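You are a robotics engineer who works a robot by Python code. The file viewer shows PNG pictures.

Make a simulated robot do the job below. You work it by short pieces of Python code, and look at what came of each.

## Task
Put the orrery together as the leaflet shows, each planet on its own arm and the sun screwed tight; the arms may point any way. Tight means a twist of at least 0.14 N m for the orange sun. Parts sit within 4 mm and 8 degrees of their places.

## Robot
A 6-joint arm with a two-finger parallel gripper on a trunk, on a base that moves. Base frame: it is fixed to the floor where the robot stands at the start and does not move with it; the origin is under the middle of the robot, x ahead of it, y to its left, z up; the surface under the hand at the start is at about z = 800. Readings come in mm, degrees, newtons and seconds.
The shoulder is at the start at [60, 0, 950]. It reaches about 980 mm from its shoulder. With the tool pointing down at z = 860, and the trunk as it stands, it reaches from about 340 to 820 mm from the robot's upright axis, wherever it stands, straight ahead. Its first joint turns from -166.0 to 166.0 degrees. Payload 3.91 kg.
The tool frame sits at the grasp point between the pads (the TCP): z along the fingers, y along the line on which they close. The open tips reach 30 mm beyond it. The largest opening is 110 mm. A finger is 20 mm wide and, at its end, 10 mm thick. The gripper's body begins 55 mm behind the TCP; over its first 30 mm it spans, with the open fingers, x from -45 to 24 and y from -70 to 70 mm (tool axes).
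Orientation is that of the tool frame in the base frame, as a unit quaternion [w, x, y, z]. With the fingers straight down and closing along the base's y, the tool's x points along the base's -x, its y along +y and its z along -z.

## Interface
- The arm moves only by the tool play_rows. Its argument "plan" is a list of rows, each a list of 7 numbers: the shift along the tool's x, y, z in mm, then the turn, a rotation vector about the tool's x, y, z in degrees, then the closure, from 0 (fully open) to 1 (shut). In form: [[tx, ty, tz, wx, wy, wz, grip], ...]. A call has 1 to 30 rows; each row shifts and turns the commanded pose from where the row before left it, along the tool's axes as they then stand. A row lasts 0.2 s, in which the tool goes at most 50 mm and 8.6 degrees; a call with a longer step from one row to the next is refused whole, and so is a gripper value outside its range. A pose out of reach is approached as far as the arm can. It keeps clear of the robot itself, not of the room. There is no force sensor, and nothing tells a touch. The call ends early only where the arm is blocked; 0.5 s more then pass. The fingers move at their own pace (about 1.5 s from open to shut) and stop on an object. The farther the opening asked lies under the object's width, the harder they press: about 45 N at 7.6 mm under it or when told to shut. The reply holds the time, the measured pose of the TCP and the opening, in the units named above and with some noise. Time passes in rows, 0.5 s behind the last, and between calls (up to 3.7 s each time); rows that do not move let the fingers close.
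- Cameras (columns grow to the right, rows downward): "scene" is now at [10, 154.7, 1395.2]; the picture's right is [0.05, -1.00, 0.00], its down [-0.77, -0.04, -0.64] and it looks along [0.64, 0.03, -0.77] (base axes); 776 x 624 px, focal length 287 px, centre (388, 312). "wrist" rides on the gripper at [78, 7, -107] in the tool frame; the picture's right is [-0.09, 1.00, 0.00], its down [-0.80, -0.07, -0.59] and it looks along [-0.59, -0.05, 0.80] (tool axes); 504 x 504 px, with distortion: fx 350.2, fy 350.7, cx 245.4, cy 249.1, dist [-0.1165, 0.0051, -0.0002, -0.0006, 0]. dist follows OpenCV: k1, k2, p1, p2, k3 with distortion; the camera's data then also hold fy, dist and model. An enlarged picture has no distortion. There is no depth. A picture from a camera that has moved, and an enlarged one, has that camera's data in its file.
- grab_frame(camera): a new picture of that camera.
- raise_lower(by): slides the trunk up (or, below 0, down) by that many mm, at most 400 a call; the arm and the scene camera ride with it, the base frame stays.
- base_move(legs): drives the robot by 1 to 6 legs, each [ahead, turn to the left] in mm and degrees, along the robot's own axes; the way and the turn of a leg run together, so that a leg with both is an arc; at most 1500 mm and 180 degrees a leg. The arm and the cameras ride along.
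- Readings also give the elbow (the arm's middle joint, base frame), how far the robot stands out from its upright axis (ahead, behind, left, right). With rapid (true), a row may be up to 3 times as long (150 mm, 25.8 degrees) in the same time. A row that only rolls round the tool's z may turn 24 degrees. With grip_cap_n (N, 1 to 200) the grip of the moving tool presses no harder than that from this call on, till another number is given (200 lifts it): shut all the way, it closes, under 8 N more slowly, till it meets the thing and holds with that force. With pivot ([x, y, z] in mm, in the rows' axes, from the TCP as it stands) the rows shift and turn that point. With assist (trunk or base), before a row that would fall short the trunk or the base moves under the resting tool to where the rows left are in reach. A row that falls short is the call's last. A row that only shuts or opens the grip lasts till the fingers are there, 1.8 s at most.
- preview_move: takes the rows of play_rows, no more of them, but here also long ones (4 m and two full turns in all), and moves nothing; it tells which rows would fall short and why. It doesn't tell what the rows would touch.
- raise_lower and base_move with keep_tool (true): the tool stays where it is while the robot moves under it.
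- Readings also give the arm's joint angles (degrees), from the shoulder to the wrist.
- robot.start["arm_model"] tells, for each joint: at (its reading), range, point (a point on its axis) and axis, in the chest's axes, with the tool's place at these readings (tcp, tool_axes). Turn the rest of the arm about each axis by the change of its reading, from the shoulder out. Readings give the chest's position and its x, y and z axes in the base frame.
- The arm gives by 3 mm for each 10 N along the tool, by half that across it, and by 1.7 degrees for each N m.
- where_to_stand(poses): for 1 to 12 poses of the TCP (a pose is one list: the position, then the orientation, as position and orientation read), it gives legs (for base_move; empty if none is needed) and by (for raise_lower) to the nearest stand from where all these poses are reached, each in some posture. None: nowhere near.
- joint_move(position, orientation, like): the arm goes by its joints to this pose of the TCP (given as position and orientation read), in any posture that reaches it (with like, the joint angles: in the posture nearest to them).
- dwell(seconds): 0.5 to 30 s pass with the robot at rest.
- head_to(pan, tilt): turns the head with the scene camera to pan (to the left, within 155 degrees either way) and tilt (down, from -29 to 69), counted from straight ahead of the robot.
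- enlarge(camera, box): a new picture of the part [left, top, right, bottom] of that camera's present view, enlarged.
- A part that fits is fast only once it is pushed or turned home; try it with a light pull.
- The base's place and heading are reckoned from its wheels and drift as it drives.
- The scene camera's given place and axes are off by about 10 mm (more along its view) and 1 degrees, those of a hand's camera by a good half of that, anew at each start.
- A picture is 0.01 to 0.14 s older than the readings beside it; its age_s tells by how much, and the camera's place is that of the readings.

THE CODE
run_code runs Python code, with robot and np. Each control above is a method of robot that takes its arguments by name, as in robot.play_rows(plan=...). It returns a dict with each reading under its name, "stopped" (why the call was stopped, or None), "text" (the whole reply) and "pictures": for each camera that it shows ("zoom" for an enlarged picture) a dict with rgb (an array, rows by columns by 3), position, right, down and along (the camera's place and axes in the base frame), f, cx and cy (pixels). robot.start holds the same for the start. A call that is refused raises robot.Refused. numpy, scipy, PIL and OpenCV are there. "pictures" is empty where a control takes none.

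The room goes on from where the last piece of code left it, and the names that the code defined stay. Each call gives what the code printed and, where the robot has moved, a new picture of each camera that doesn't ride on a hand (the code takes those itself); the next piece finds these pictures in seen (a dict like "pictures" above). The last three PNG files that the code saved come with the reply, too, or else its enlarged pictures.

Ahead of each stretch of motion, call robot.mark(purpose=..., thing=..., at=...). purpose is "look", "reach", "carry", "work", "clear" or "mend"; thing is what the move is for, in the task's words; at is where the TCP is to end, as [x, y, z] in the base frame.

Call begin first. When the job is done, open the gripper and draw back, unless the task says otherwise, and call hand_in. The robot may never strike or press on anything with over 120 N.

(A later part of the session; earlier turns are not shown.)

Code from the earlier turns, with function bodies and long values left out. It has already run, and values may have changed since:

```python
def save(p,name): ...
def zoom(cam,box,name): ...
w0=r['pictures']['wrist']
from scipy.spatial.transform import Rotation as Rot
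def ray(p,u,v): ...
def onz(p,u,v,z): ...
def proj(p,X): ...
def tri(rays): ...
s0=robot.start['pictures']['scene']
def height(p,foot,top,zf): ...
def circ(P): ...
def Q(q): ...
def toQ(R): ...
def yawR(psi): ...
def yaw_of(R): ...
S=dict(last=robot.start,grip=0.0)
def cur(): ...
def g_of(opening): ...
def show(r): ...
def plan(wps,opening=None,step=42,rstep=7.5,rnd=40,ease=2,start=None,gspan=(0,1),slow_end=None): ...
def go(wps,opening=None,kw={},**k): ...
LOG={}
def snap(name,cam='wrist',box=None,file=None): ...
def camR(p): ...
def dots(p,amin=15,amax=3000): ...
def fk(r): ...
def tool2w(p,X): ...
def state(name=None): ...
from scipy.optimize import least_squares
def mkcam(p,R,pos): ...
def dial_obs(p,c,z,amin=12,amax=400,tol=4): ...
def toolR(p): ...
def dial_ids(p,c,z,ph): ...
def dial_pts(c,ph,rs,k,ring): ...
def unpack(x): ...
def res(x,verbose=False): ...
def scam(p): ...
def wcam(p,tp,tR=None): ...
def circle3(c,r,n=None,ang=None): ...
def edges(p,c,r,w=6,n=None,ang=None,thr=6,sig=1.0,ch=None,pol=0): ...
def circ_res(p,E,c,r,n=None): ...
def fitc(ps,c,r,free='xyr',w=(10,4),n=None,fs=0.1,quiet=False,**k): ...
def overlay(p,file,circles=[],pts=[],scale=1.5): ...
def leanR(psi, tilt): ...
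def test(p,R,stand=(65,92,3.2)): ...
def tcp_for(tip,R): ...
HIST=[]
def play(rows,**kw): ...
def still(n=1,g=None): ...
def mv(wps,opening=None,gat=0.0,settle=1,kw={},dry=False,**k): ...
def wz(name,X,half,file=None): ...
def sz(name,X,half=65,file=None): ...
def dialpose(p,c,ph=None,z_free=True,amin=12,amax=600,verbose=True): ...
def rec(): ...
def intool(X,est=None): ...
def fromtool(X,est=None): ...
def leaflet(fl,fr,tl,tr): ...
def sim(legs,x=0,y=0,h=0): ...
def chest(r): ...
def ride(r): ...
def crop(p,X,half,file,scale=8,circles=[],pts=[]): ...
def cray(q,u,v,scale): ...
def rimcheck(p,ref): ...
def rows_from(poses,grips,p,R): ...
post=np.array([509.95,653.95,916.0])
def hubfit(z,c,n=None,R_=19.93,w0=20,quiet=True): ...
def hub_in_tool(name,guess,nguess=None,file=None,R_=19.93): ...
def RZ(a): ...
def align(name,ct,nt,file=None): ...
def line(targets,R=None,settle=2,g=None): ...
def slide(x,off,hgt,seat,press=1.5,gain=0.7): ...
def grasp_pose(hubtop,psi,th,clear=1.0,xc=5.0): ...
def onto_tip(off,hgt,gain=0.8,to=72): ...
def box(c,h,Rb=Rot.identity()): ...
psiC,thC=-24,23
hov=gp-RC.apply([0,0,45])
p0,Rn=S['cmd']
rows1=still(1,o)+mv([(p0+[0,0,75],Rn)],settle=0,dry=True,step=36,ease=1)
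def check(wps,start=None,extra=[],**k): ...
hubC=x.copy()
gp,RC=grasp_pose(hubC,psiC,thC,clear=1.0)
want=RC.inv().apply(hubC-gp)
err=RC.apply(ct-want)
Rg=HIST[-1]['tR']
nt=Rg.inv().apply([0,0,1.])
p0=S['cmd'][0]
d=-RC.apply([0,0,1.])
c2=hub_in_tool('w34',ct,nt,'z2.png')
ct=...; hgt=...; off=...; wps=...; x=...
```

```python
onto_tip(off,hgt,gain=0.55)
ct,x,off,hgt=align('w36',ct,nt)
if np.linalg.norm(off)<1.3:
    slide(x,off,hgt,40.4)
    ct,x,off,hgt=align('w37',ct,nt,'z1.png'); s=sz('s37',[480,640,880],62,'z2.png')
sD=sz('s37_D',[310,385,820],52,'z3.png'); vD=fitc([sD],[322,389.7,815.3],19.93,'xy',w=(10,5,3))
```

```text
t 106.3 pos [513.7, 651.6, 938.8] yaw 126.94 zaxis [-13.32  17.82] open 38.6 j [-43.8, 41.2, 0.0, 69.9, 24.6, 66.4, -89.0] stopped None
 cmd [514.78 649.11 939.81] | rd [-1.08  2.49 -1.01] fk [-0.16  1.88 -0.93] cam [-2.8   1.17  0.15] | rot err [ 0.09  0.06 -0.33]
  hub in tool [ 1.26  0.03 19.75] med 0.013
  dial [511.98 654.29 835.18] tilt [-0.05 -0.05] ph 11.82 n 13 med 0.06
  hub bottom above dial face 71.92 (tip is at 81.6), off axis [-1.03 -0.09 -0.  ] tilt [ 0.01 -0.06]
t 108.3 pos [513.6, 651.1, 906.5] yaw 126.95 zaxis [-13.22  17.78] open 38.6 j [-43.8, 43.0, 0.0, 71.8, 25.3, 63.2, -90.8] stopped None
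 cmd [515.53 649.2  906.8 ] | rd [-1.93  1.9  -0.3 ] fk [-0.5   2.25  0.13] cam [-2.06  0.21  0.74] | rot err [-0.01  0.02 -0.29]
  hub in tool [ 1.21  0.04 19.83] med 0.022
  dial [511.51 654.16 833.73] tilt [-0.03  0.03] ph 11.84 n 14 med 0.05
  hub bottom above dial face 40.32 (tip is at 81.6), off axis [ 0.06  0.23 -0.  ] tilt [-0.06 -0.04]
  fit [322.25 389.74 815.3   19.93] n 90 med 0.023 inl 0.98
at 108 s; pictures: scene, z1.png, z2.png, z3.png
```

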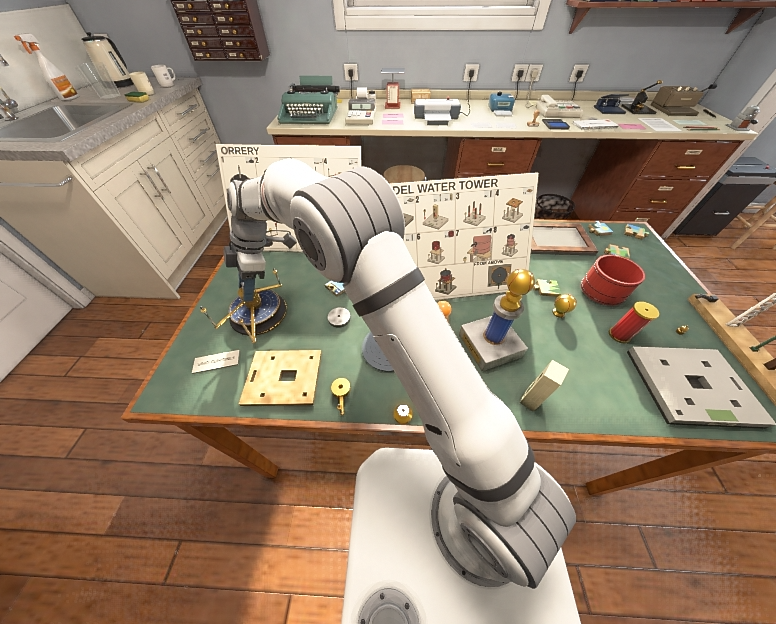

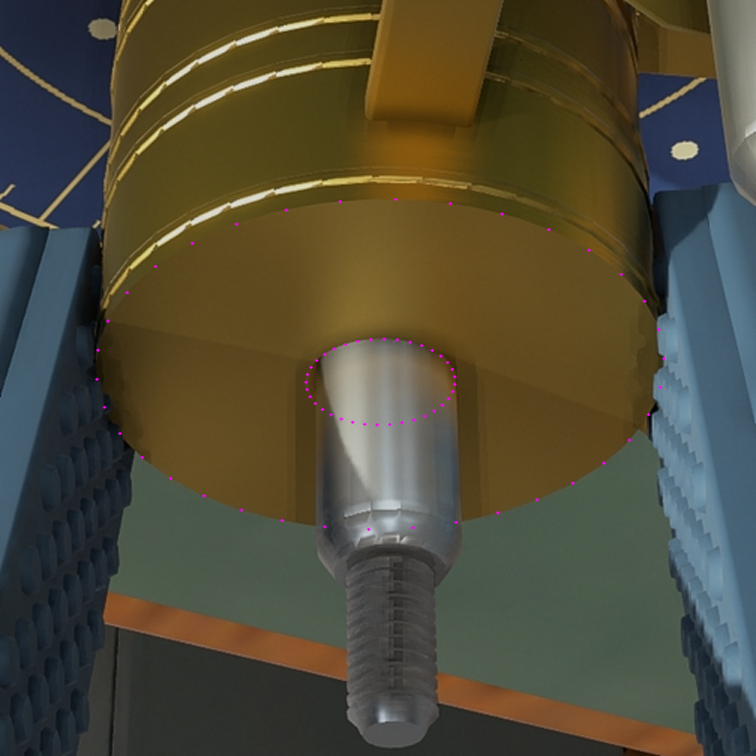

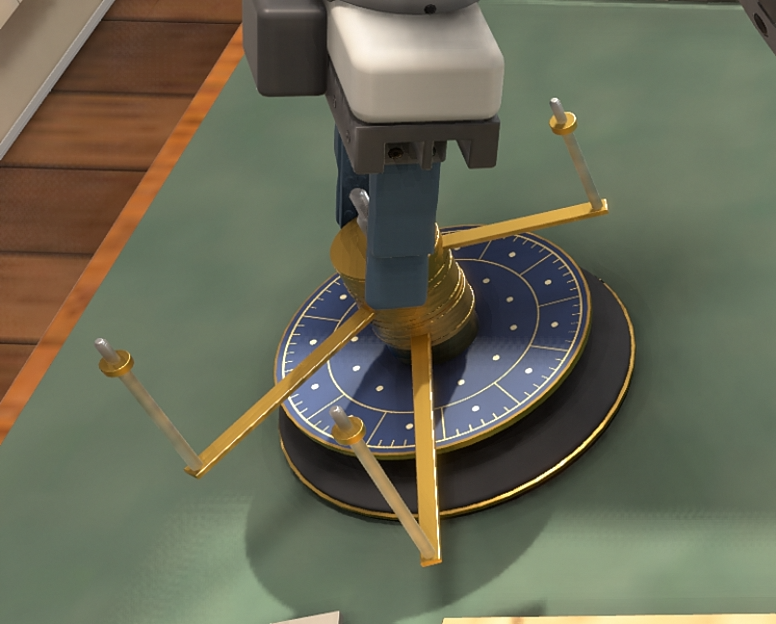

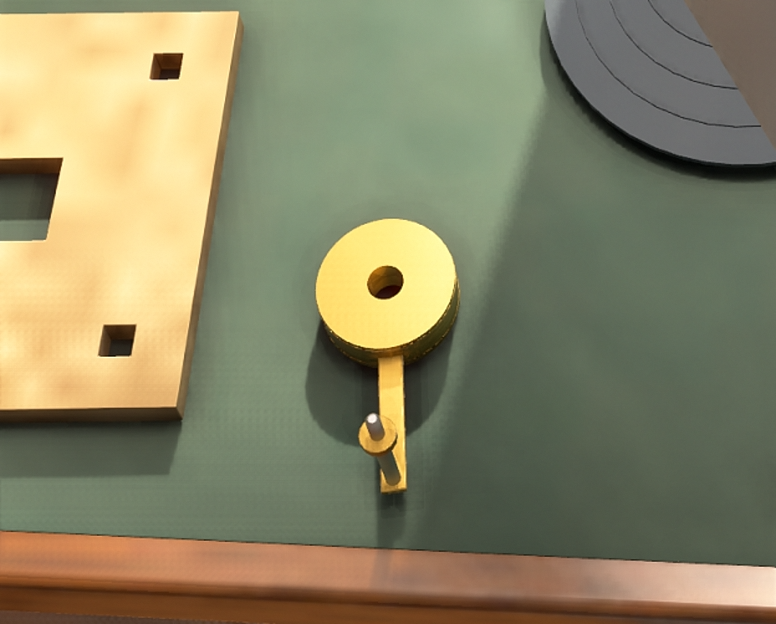

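```python
hubD=np.array([323.5,387.5,815.0]); psiD=13.4; RD=yawR(psiD)
p0,Rn=S['cmd']; o=g_of(57); S['grip']=o
rows1=still(1,o)+mv([(p0+[0,0,80],Rn)],settle=0,dry=True,step=36,ease=1)
wps=[((400,480,1000),leanR(55,6)),((330,397,935),RD),(np.r_[hubD[:2],872],RD)]
if check(wps,(p0+[0,0,80],Rn),[(np.r_[hubD[:2],832],RD)],rnd=60,step=46,rstep=8.2):
    robot.mark(purpose='clear',thing='third arm',at=[float(v) for v in p0+[0,0,80]])
    play(rows1)
    robot.mark(purpose='reach',thing='shortest arm',at=[323.5,387.5,832])
    mv(wps,rnd=60,step=46,rstep=8.2,settle=1)
    snap('w38f',file='z2.png')
    z=wz('w38',hubD,62); x,m=hubfit(z,hubD,w0=30); print(x,m); overlay(z,'z1.png',[np.r_[x,19.93],np.r_[x,5.26]])
```

```text
18 every row is in reach
t 110.7 pos [514.2, 652.7, 986.7] yaw 127.35 zaxis [-13.43  17.67] open 56.3 j [-43.8, 39.7, 0.0, 65.1, 23.6, 72.4, -86.7] stopped None
 cmd [515.51 649.18 986.81] | rd [-1.31  3.52 -0.11] fk [-0.77  2.09 -0.38] cam [-3.42  0.99 -0.82] | rot err [0.02 0.1  0.25]
t 114.9 pos [321.7, 389.8, 868.7] yaw 13.44 zaxis [0.23 0.03] open 56.3 j [-50.8, 7.3, 0.0, 134.5, -0.2, 38.1, 41.0] stopped None
 cmd [323.54 387.55 871.97] | rd [-1.84  2.25 -3.27] fk [-0.43  2.79 -2.51] cam [-1.51  1.39 -2.29] | rot err [ 0.07 -0.11  0.12]
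[322.98 388.84 816.87] 0.015465814276268475
at 115 s; pictures: scene, z2.png, z1.png
```

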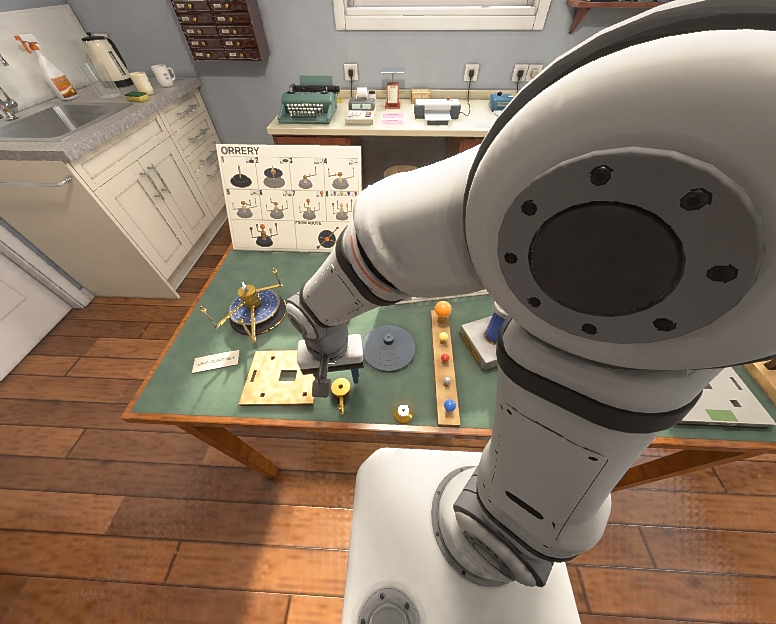

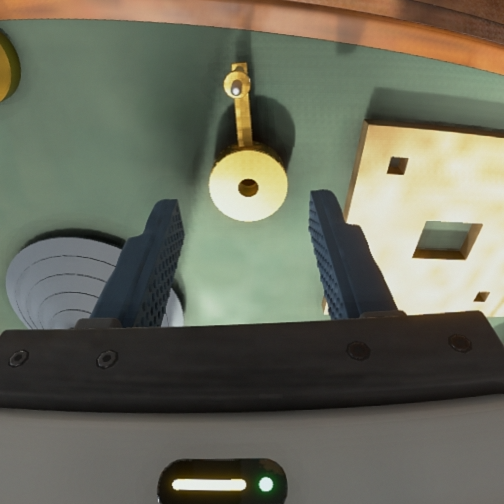

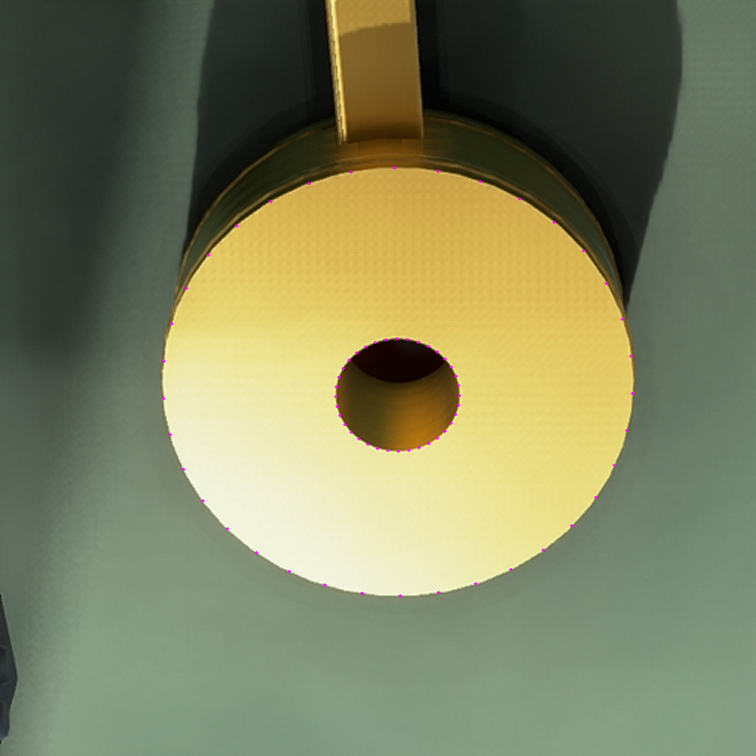

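```python
hubD=x.copy()
mv([(np.r_[hubD[:2],850],RD),(np.r_[hubD[:2],833.4],RD)],step=16,rnd=10,settle=1)
nt=np.array([0,0,-1.]); ct=hub_in_tool('w39',[0,0,17],nt,'z1.png')
```

```text
t 116.2 pos [321.6, 391.4, 831.4] yaw 13.44 zaxis [0.23 0.03] open 56.3 j [-51.0, 12.2, 0.0, 136.4, -0.2, 31.3, 41.2] stopped None
 cmd [323.03 388.84 833.37] | rd [-1.43  2.56 -1.97] fk [-1.07  2.07 -1.77] cam [-2.04  0.99 -0.01] | rot err [ 0.08 -0.09  0.1 ]
  hub in tool [-0.66  0.53 17.42] med 0.012
at 116 s; pictures: scene, z1.png
```

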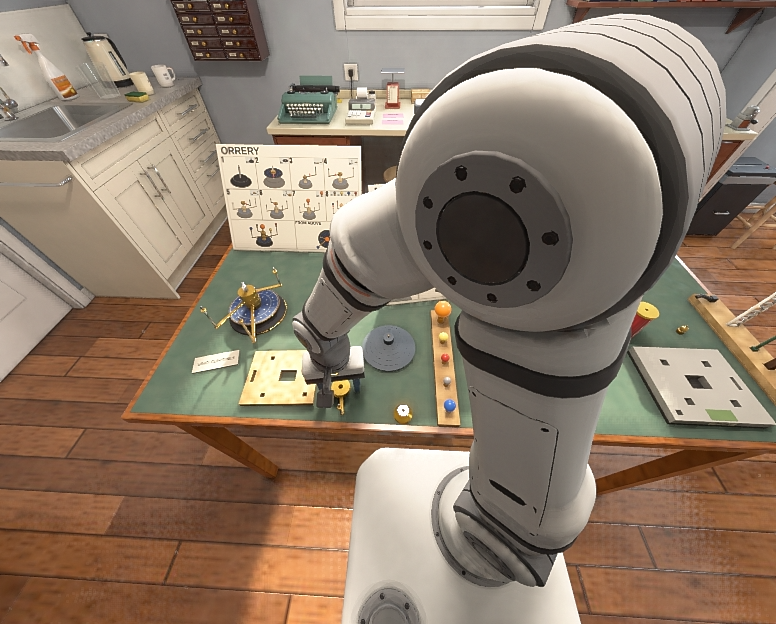

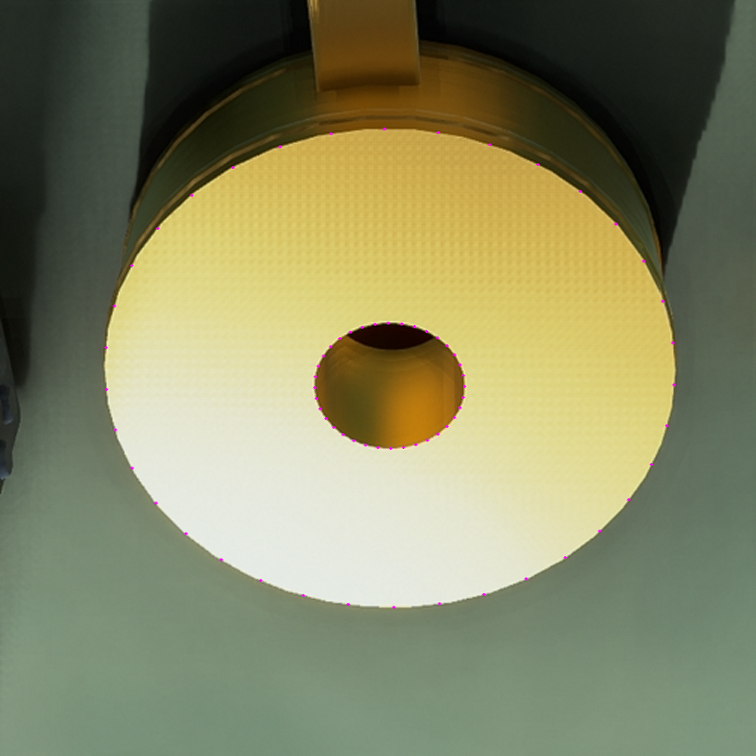

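```python
play(still(1,1.0)+still(2,1.0))
Rg=HIST[-1]['tR']; nt=Rg.inv().apply([0,0,1.])
ct=hub_in_tool('w40',ct,nt)
robot.mark(purpose='carry',thing='shortest arm',at=[510,654,919])
p0=S['cmd'][0]
play(line([p0+[0,0,k] for k in (2,6,14,26,40,52,58)],settle=0))
c2=hub_in_tool('w41',ct,nt)
if np.linalg.norm(c2-ct)<0.6 and S['last']['opening']>35:
    ct=c2; R=RZ(70-psiD)*Rg; tp=post+[1.2,0,14+8]-R.apply(ct)
    wps=[((370,450,1000),RZ(15)*Rg),(tp+[-8,-10,38],R),(tp,R)]
    if check(wps,rnd=50,step=40,ease=2):
        mv(wps,rnd=50,step=40,ease=2,settle=2)
        ct,x,off,hgt=align('w42',ct,nt)
        save(LOG['w42_dial'],'z1.png'); s=sz('s42',[480,640,900],62,'z3.png')
```

```text
t 117.6 pos [321.4, 391.5, 831.0] yaw 13.44 zaxis [ 0.24 -0.09] open 39.2 j [-51.1, 12.3, 0.0, 136.4, -0.3, 31.2, 41.4] stopped None
 cmd [323.03 388.84 833.37] | rd [-1.63  2.66 -2.37] fk [-1.32  2.44 -2.27] cam [-2.22  1.   -0.31] | rot err [ 0.03 -0.1   0.09]
  hub in tool [-0.72  0.03 16.84] med 0.014
t 119.4 pos [322.7, 392.6, 891.5] yaw 13.44 zaxis [0.23 0.03] open 39.2 j [-50.9, 4.9, 0.0, 133.1, -0.2, 41.9, 41.0] stopped None
 cmd [323.01 388.88 891.37] | rd [-0.31  3.72  0.13] fk [ 0.02  2.33 -0.94] cam [-1.09  0.84  0.49] | rot err [ 0.01 -0.1   0.11]
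  hub in tool [-0.7   0.03 16.82] med 0.011
13 every row is in reach
t 122.6 pos [510.1, 656.9, 954.2] yaw 70.05 zaxis [ 0.07 -0.09] open 39.2 j [-51.1, 44.0, 0.0, 59.8, -0.2, 76.3, -15.5] stopped None
 cmd [510.95 653.27 954.83] | rd [-0.85  3.63 -0.63] fk [ 0.16  3.59 -0.25] cam [-0.34  2.6   0.37] | rot err [-0.34  0.01  0.04]
  hub in tool [-0.74  0.03 16.88] med 0.012
  dial [510.5  653.26 834.22] tilt [0.11 0.07] ph 11.50 n 13 med 0.05
  hub bottom above dial face 89.73 (tip is at 81.6), off axis [0.58 0.89 0.  ] tilt [-0.05  0.14]
at 123 s; pictures: scene, z1.png, z3.png
```

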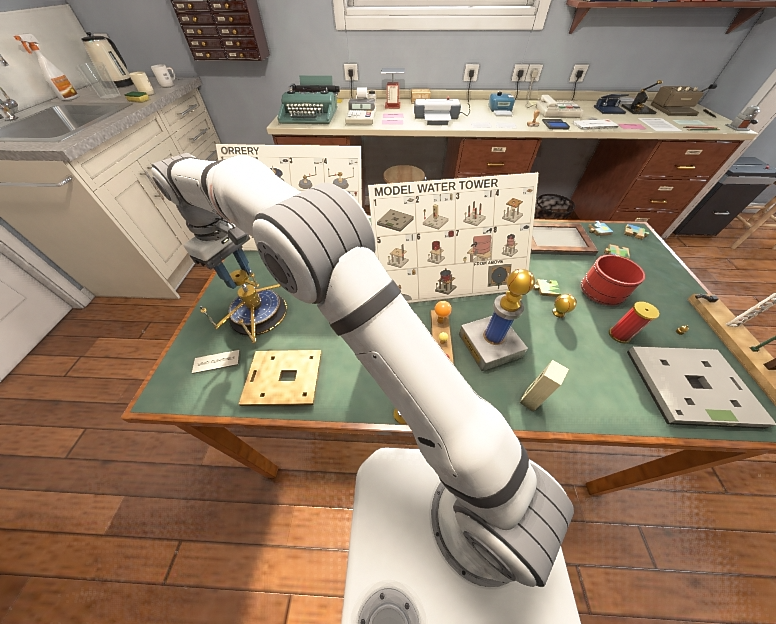

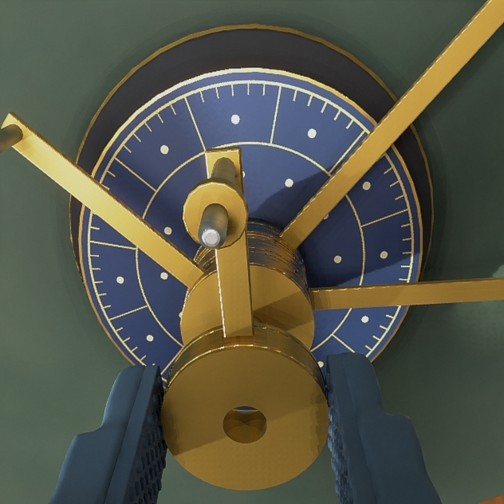

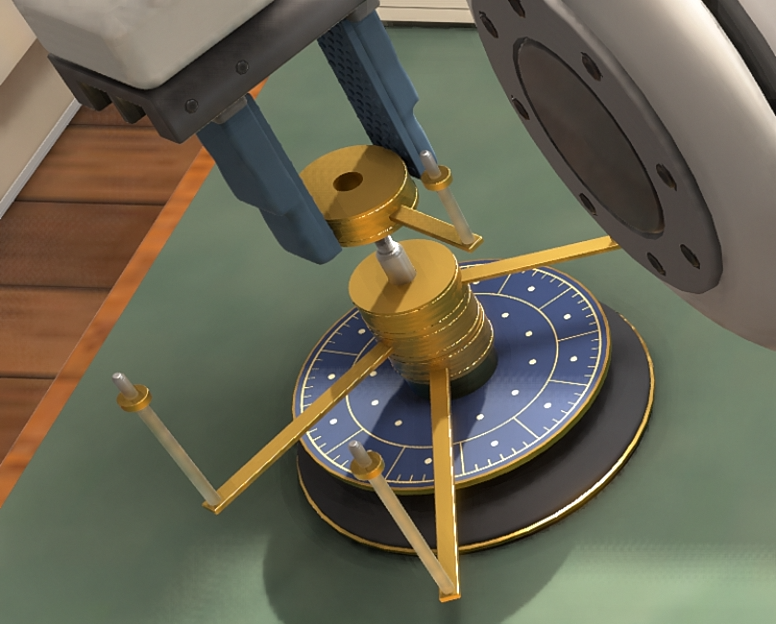

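```python
onto_tip(off,hgt,gain=0.55)
ct,x,off,hgt=align('w43',ct,nt)
if np.linalg.norm(off)<1.3:
    slide(x,off,hgt,54.3)
    ct,x,off,hgt=align('w44',ct,nt,'z1.png'); s=sz('s44',[480,640,880],62,'z2.png')
ss=sz('s44_sun',[500,175,840],52,'z3.png')
```

```text
t 123.8 pos [509.5, 656.9, 936.1] yaw 70.05 zaxis [ 0.07 -0.09] open 39.2 j [-51.1, 44.5, 0.0, 61.7, -0.2, 73.8, -15.5] stopped None
 cmd [510.67 652.76 937.13] | rd [-1.17  4.14 -1.03] fk [ 0.42  4.22 -0.53] cam [ 0.26  3.5  -0.27] | rot err [-0.33 -0.1   0.01]
  hub in tool [-0.73  0.03 16.86] med 0.014
  dial [510.19 653.58 834.71] tilt [0.39 0.02] ph 11.54 n 11 med 0.06
  hub bottom above dial face 71.57 (tip is at 81.6), off axis [0.68 0.37 0.  ] tilt [0.   0.41]
t 125.6 pos [508.8, 656.7, 918.7] yaw 70.05 zaxis [0.35 0.1 ] open 39.2 j [-51.1, 44.7, 0.0, 64.0, -0.1, 71.0, -15.5] stopped None
 cmd [510.21 652.64 918.33] | rd [-1.41  4.06  0.37] fk [-0.34  3.2   1.73] cam [-1.89  0.48  2.49] | rot err [-0.05 -0.12  0.07]
  hub in tool [-0.64  0.05 16.75] med 0.018
  dial [510.48 653.87 833.2 ] tilt [0.11 0.15] ph 11.54 n 11 med 0.07
  hub bottom above dial face 54.39 (tip is at 81.6), off axis [-0.24 -0.5  -0.  ] tilt [-0.13  0.13]
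at 126 s; pictures: scene, z1.png, z2.png, z3.png
```

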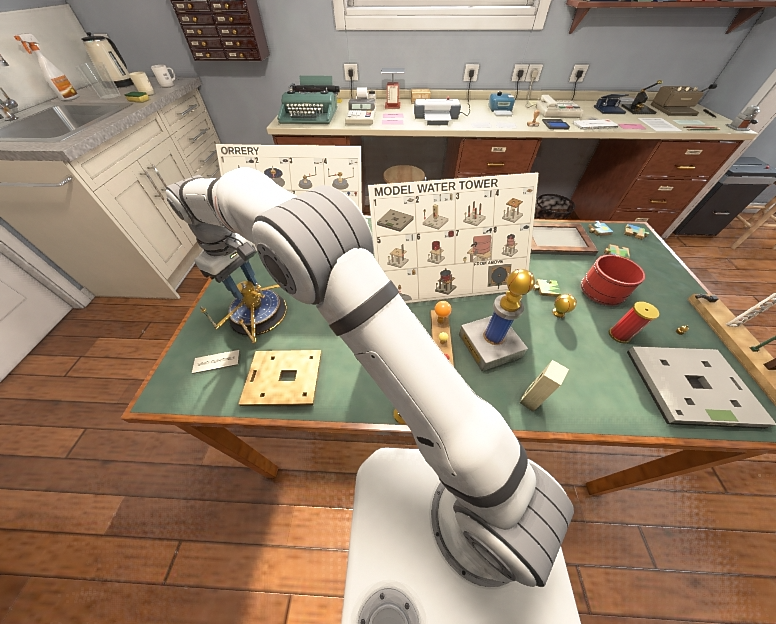

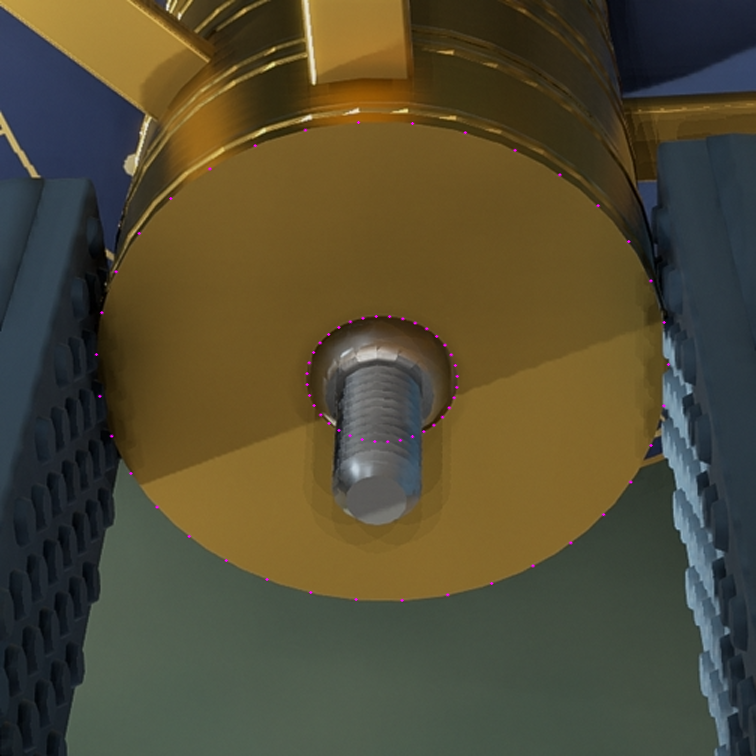

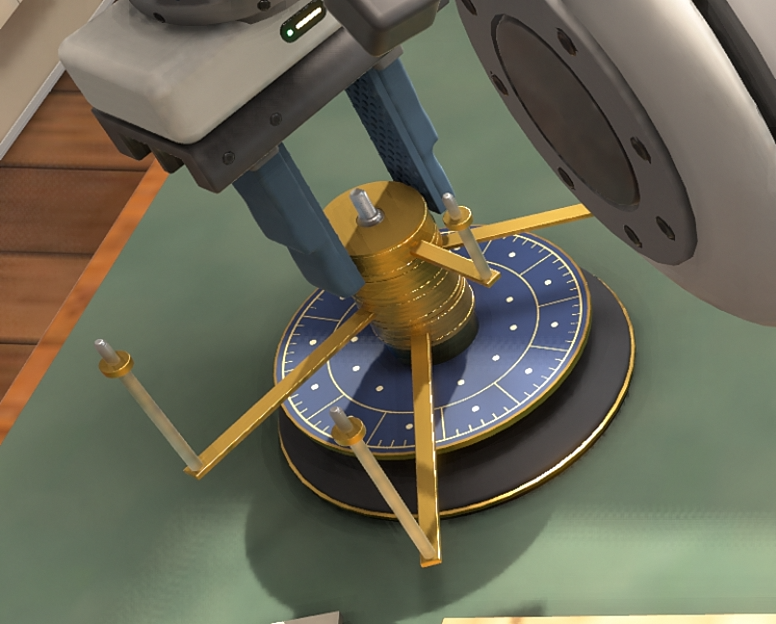

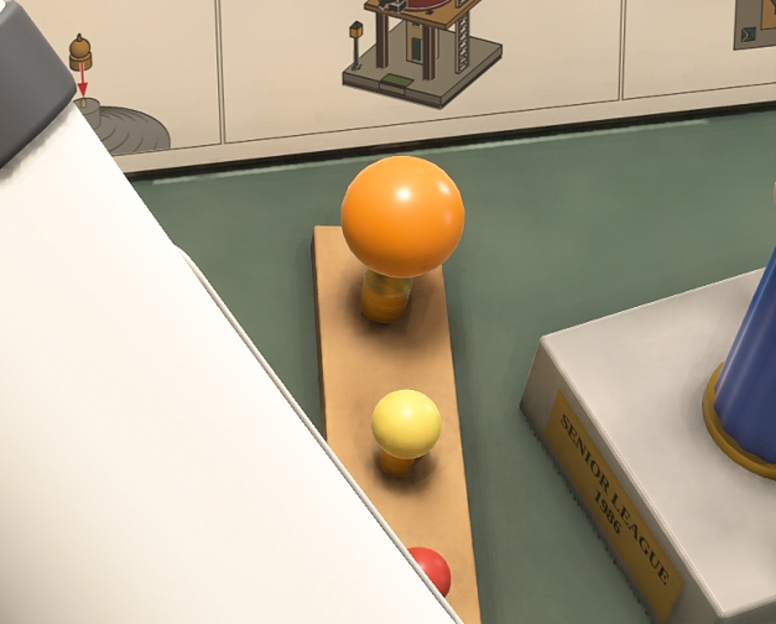

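```python
def sil(p,C,r):
    u=np.array(C)-p['position']; d=np.linalg.norm(u); u/=d; return np.array(C)-u*r*r/d, r*np.sqrt(1-r*r/d/d), -u
def rays(p,E):
    D=np.outer((E[:,0]-p['cx'])/p['f'],p['right'])+np.outer((E[:,1]-p['cy'])/p['f'],p['down'])+p['along']; return D/np.linalg.norm(D,axis=1)[:,None]
def fits(ps,C,r,free='xyz',w=(12,5,3),fs=0.05,quiet=False,**k):
    v=np.r_[np.array(C,float),r]; idx=['xyzr'.index(f) for f in free]
    for ww in w:
        Ds=[]
        for p in ps:
            c,rr,n=sil(p,v[:3],v[3]); Ds.append(rays(p,edges(p,c,rr,ww,n,**k)))
        def f(x):
            u=v.copy(); u[idx]=x; return np.concatenate([np.linalg.norm(np.cross(u[:3]-p['position'],D),axis=1)-u[3] for p,D in zip(ps,Ds)])
        s=least_squares(f,v[idx],loss='soft_l1',f_scale=fs*2); s=least_squares(f,s.x,loss='cauchy',f_scale=fs); v[idx]=s.x
    if not quiet: print('  sphere',v,'n',len(s.fun),'med %.3f inl %.2f'%(np.median(abs(s.fun)),np.mean(abs(s.fun)<2*fs)))
    return v
def sov(p,v): c,rr,n=sil(p,v[:3],v[3]); return np.r_[c,rr,n]
W0=wcam(w0,[369.8,284.7,1069.3],yawR(0)); S0=scam(s0)
sh=np.array([-3.0,0.7,0]); PL={}
for nm,a,b in (('sun',(163,258),(389.5,290.3)),('yellow',(151.5,198),(389.8,315)),('red',(138,151),(390.2,334.8)),('grey',(122,96),(390.6,355.2)),('blue',(102.5,35.5),(391,376.6))):
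    X,e=tri([ray(W0,*a),ray(S0,*b)]); PL[nm]=X+sh; print(nm,X+sh,e)
print(tri([ray(W0,163,258),ray(S0,389.5,290.3),(lambda o,d:(o-sh,d))(*ray(ss,403,216))]))
vs=fits([ss],onz(ss,403,216,PL['sun'][2]),18,'xyr'); vy=fits([ss],onz(ss,406,424,PL['yellow'][2]),10,'xyr')
print('foot',tri([ray(ss,383,305),(vs[:3],np.array([0,0,1.]))]),'rack top',onz(ss,314,226,813))
overlay(ss,'z1.png',[sov(ss,vs),sov(ss,vy),np.r_[vs[:2],813,7]])
st=sz('s44_trophy',[480,55,960],75,'z2.png')
```

```text
sun [527.65 174.63 855.85] [0.04519362473251006, 0.04519362473253241]
yellow [460.04 171.59 836.47] [1.2111595530700976, 1.2111595530702222]
red [407.25 167.67 828.38] [0.017577296890434073, 0.01757729689051576]
grey [351.05 164.61 828.03] [0.34310615710758036, 0.34310615710752823]
blue [295.69 161.45 832.96] [0.33111450658332564, 0.3311145065833201]
(array([530.87, 173.84, 856.05]), [0.2671852091799337, 0.35754252260475705, 0.6247171456515923])
  sphere [528.74 174.61 855.85  19.98] n 90 med 0.062 inl 0.70
  sphere [459.5  171.57 836.47  10.91] n 89 med 0.038 inl 0.80
foot (array([528.72, 174.49, 808.13]), [0.12428174479129898, 0.12428174479136107]) rack top [557.79 199.02 813.  ]
at 126 s; pictures: z1.png, z2.png
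```

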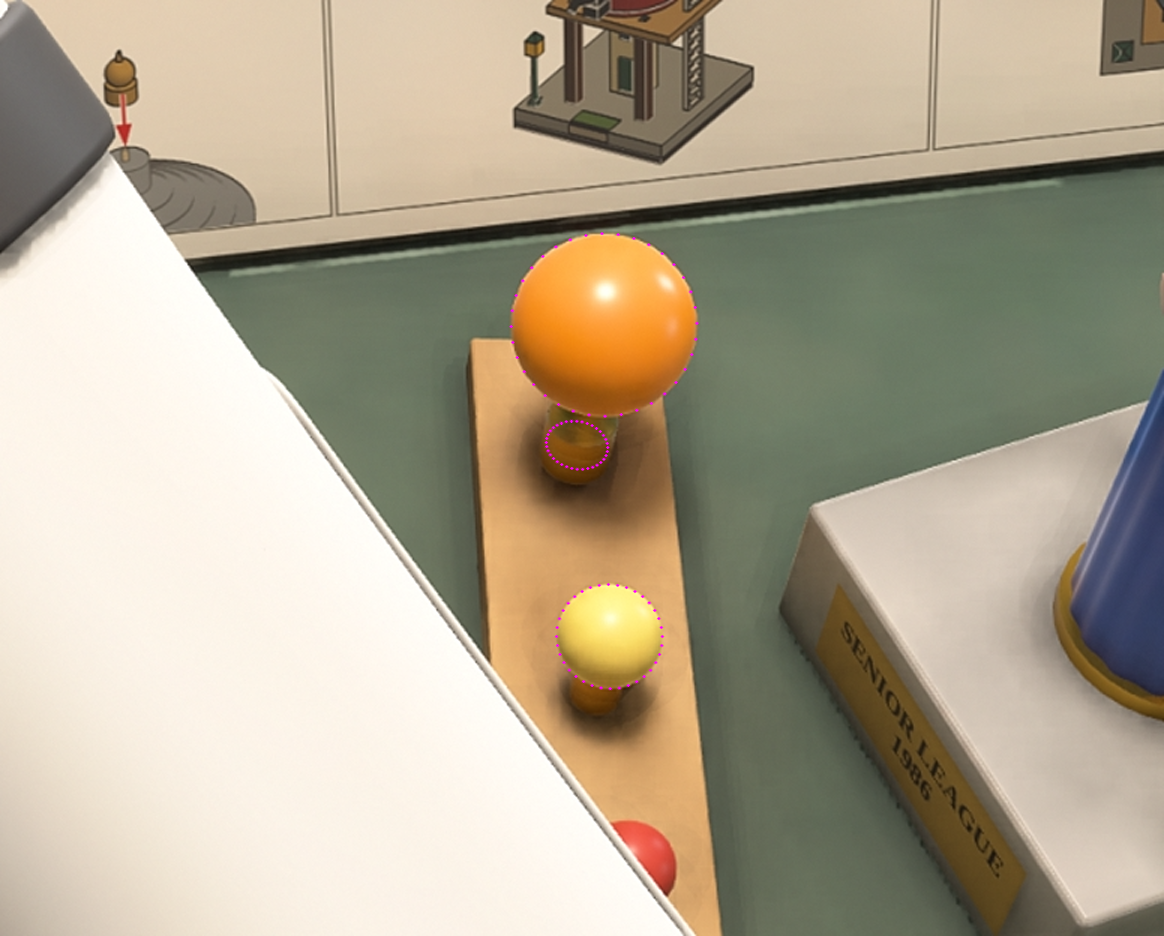

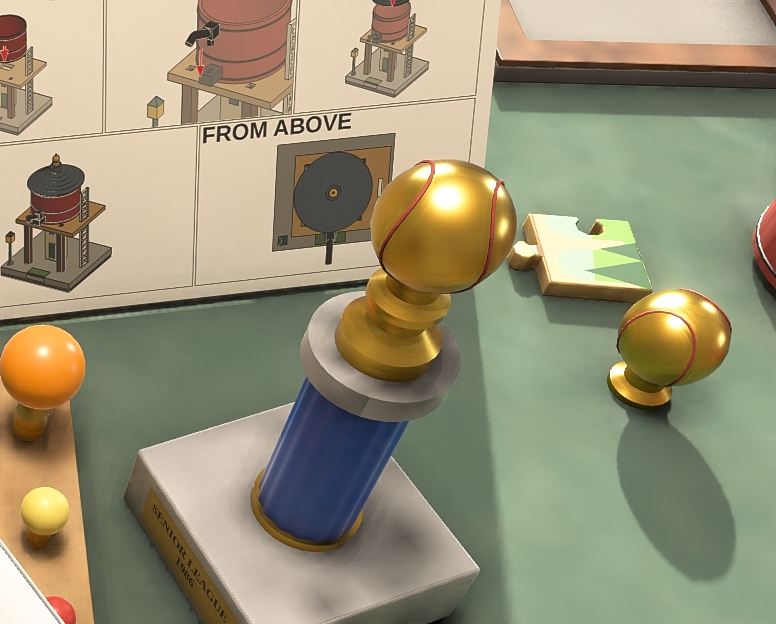

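```python
F=onz(st,306,505,832); print('trophy',F,tri([ray(st,444,226),(F,np.array([0,0,1.]))]))
sun=np.array([529.5,172.5,857.0]); RS=yawR(25)
p0,Rn=S['cmd']; o=g_of(60); S['grip']=o
rows1=still(1,o)+mv([(p0+[0,0,70],Rn)],settle=0,dry=True,step=36,ease=1)
wps=[((520,400,1005),yawR(45)),((529,185,985),RS),(np.r_[sun[:2],922],RS)]
if check(wps,(p0+[0,0,70],Rn),[(np.r_[sun[:2],872],RS)],rnd=60,step=46,rstep=8.2):
    robot.mark(purpose='clear',thing='shortest arm',at=[float(v) for v in p0+[0,0,70]])
    play(rows1)
    robot.mark(purpose='reach',thing='sun',at=[529.5,172.5,872])
    mv(wps,rnd=60,step=46,rstep=8.2,settle=1)
    z=wz('w45',sun-[0,0,15],75); v=fits([z],sun,20,'xyz',w=(25,8,3)); overlay(z,'z1.png',[sov(z,v),np.r_[v[:2],v[2]-48,7.5]])
    s=sz('s45',[500,130,1000],120,'z2.png')
    s=sz('s45_orr',[480,640,880],62,'z3.png')
```

```text
trophy [478.36  51.79 832.  ] (array([ 478.28,   51.63, 1010.64]), [0.17626275039480885, 0.17626275039476733])
14 every row is in reach
t 127.1 pos [509.0, 654.9, 985.9] yaw 70.05 zaxis [0.19 0.13] open 60.4 j [-51.1, 42.7, 0.0, 57.2, -0.1, 79.9, -15.5] stopped None
 cmd [510.18 652.64 988.33] | rd [-1.18  2.26 -2.43] fk [-0.77  2.66 -1.71] cam [-2.84  2.6   0.12] | rot err [-0.01 -0.08  0.14]
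t 130.4 pos [528.8, 174.6, 921.5] yaw 24.82 zaxis [-0.02  0.11] open 60.4 j [-5.7, 10.2, 0.0, 120.2, 0.0, 49.5, -15.7] stopped None
 cmd [529.46 172.53 921.98] | rd [-0.66  2.07 -0.48] fk [-0.24  2.24 -1.13] cam [-0.8   0.67  0.81] | rot err [-0.04 -0.09 -0.07]
  sphere [526.63 174.34 859.25  20.  ] n 90 med 0.039 inl 0.89
at 130 s; pictures: scene, z1.png, z2.png, z3.png
```

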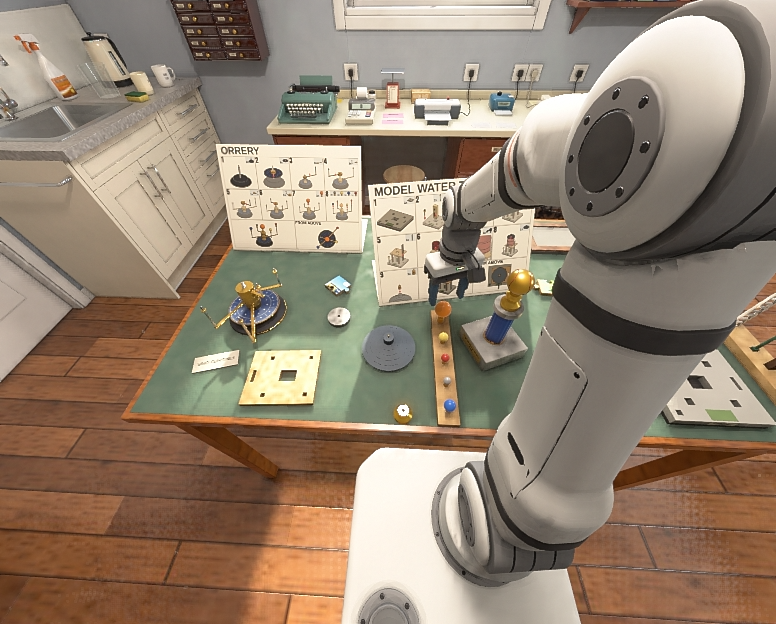

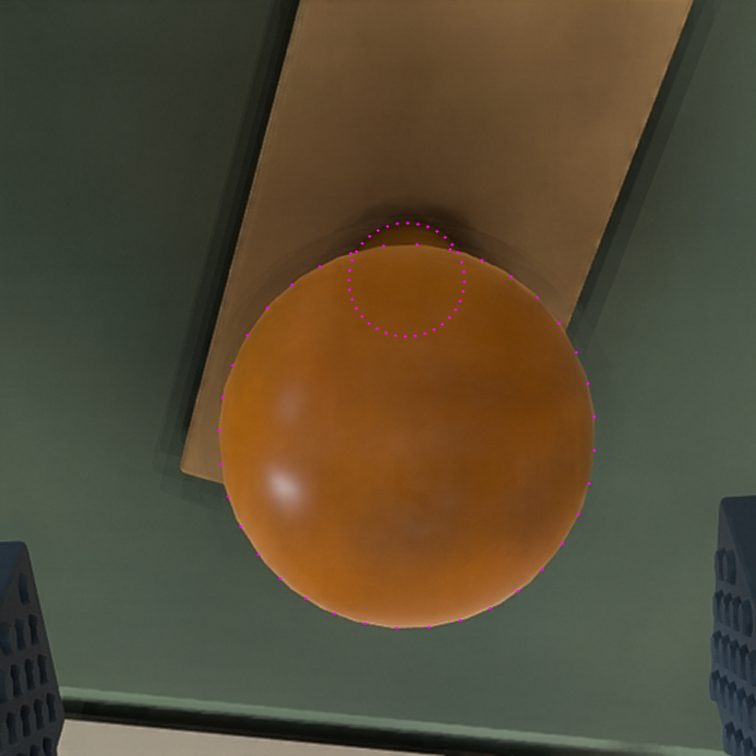

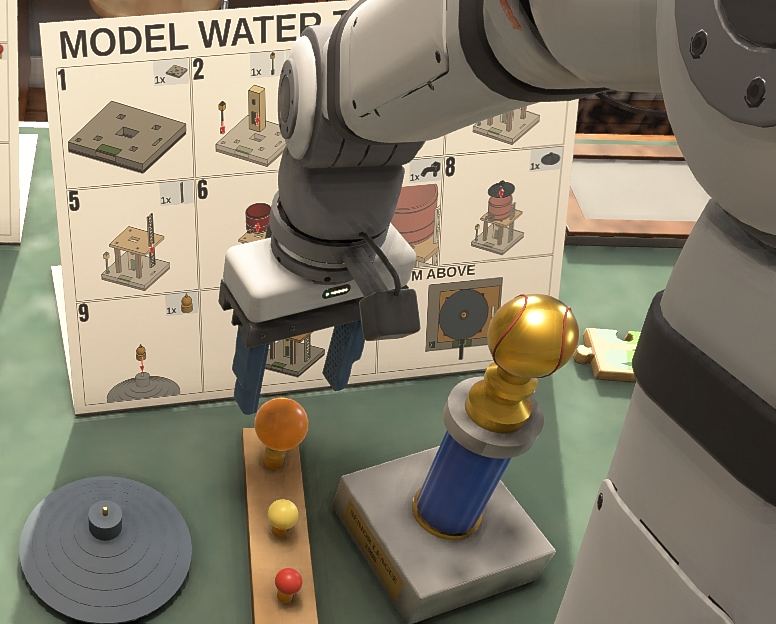

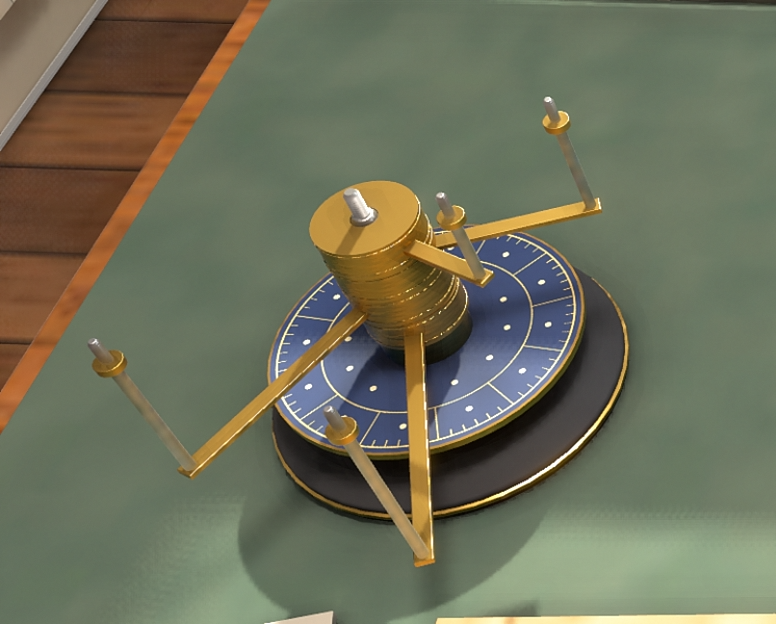

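```python
sun=np.array([527.2,174.4,858.3])
mv([(np.r_[sun[:2],895],RS),(np.r_[sun[:2],sun[2]+14],RS)],step=18,rnd=10,settle=1)
def ball_in_tool(name,guess,r,file=None,half=None,w=(15,6,3)):
    z=wz(name,fromtool(np.array(guess)+[0,0,8]),half or 70); v=fits([z],fromtool(guess),r,'xyz',w=w); ct=intool(v[:3]); print('  ball in tool',ct)
    if file: overlay(z,file,[sov(z,v)])
    return ct
ct=ball_in_tool('w46',[0,0,14],19.9,'z1.png')
s=sz('s46',sun-[0,0,10],52,'z2.png')
```

```text
t 131.8 pos [525.4, 178.2, 870.4] yaw 24.82 zaxis [0. 0.] open 60.4 j [-6.1, 14.7, 0.0, 123.7, 0.0, 41.4, -15.3] stopped None
 cmd [527.14 174.42 872.28] | rd [-1.74  3.78 -1.88] fk [-0.23  2.88 -1.81] cam [-1.24  2.22 -0.68] | rot err [-0.09 -0.12 -0.04]
  sphere [526.68 173.45 860.61  19.9 ] n 87 med 0.044 inl 0.80
  ball in tool [ 0.83 -0.69 11.67]
at 132 s; pictures: scene, z1.png, z2.png
```

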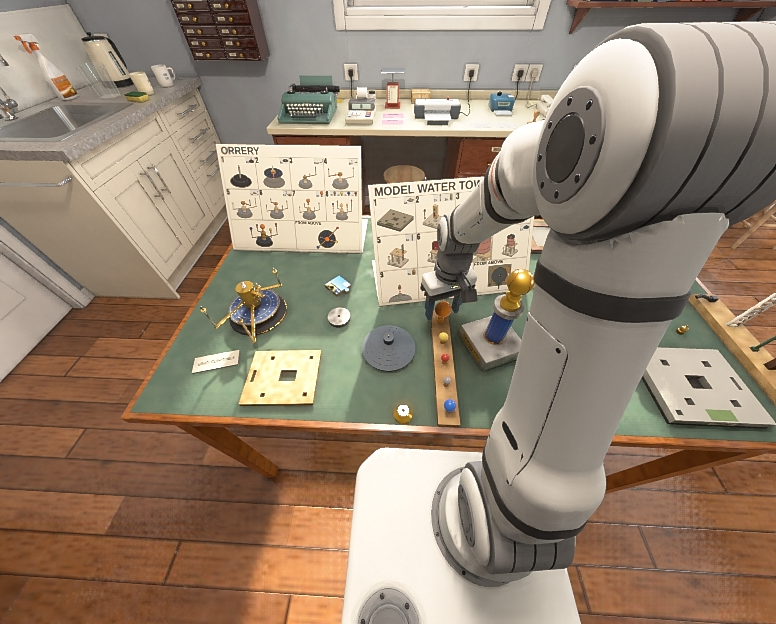

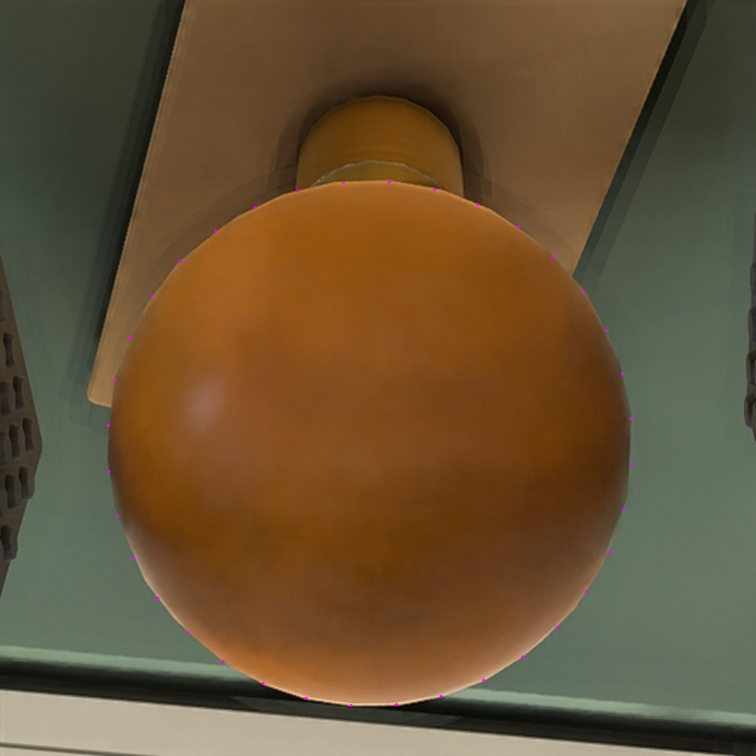

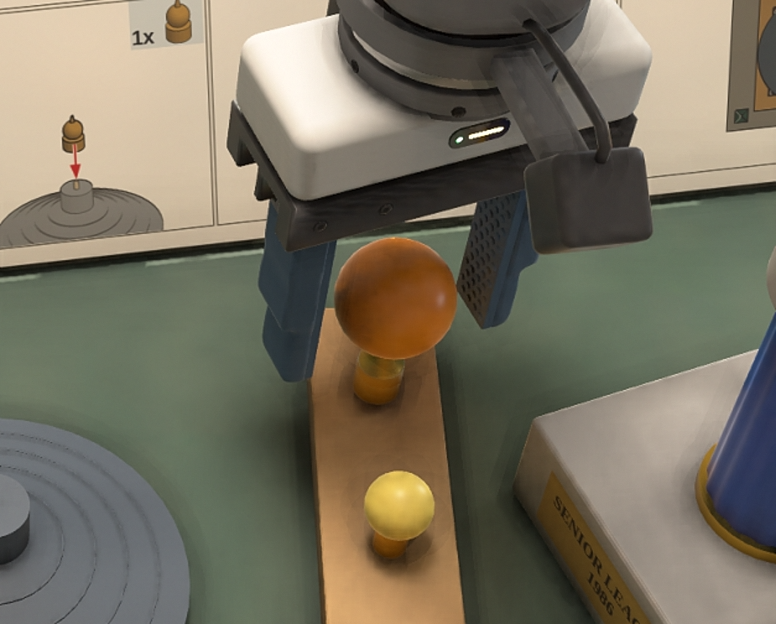

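```python
play([[0.6,-0.6,-0.5,0,0,0,S['grip']]]+still(1,1.0)+still(2,1.0),grip_cap_n=16)
c1=ball_in_tool('w47',[0.2,0,12],19.9)
robot.mark(purpose='carry',thing='sun',at=[510,654,975])
p0=S['cmd'][0]
play(line([p0+[0,0,k] for k in (2,6,14,26,40,52,58)],settle=0))
ct=ball_in_tool('w48',c1,19.9,'z1.png')
s=sz('s48',sun+[0,0,25],52,'z2.png')
```

```text
t 134.3 pos [524.9, 176.1, 870.4] yaw 24.82 zaxis [-0.14  0.09] open 38.8 j [-6.0, 14.7, 0.0, 123.6, 0.0, 41.7, -15.4] stopped None
 cmd [526.85 173.62 872.78] | rd [-1.95  2.48 -2.38] fk [-0.1   3.02 -1.84] cam [-1.05  1.44 -0.31] | rot err [-0.04  0.   -0.1 ]
  sphere [526.14 173.3  861.43  19.9 ] n 81 med 0.035 inl 0.84
  ball in tool [ 0.77  0.01 11.36]
t 136.2 pos [526.0, 176.6, 930.7] yaw 24.82 zaxis [-0.14  0.09] open 38.8 j [-6.1, 9.2, 0.0, 120.0, 0.0, 50.8, -15.3] stopped None
 cmd [526.85 173.63 930.78] | rd [-0.85  2.97 -0.08] fk [-0.75  3.53 -1.79] cam [-2.99  1.99 -0.65] | rot err [-0.05  0.02 -0.11]
  sphere [526.35 173.4  918.92  19.9 ] n 82 med 0.041 inl 0.79
  ball in tool [ 0.55 -0.   11.87]
at 136 s; pictures: scene, z1.png, z2.png
```

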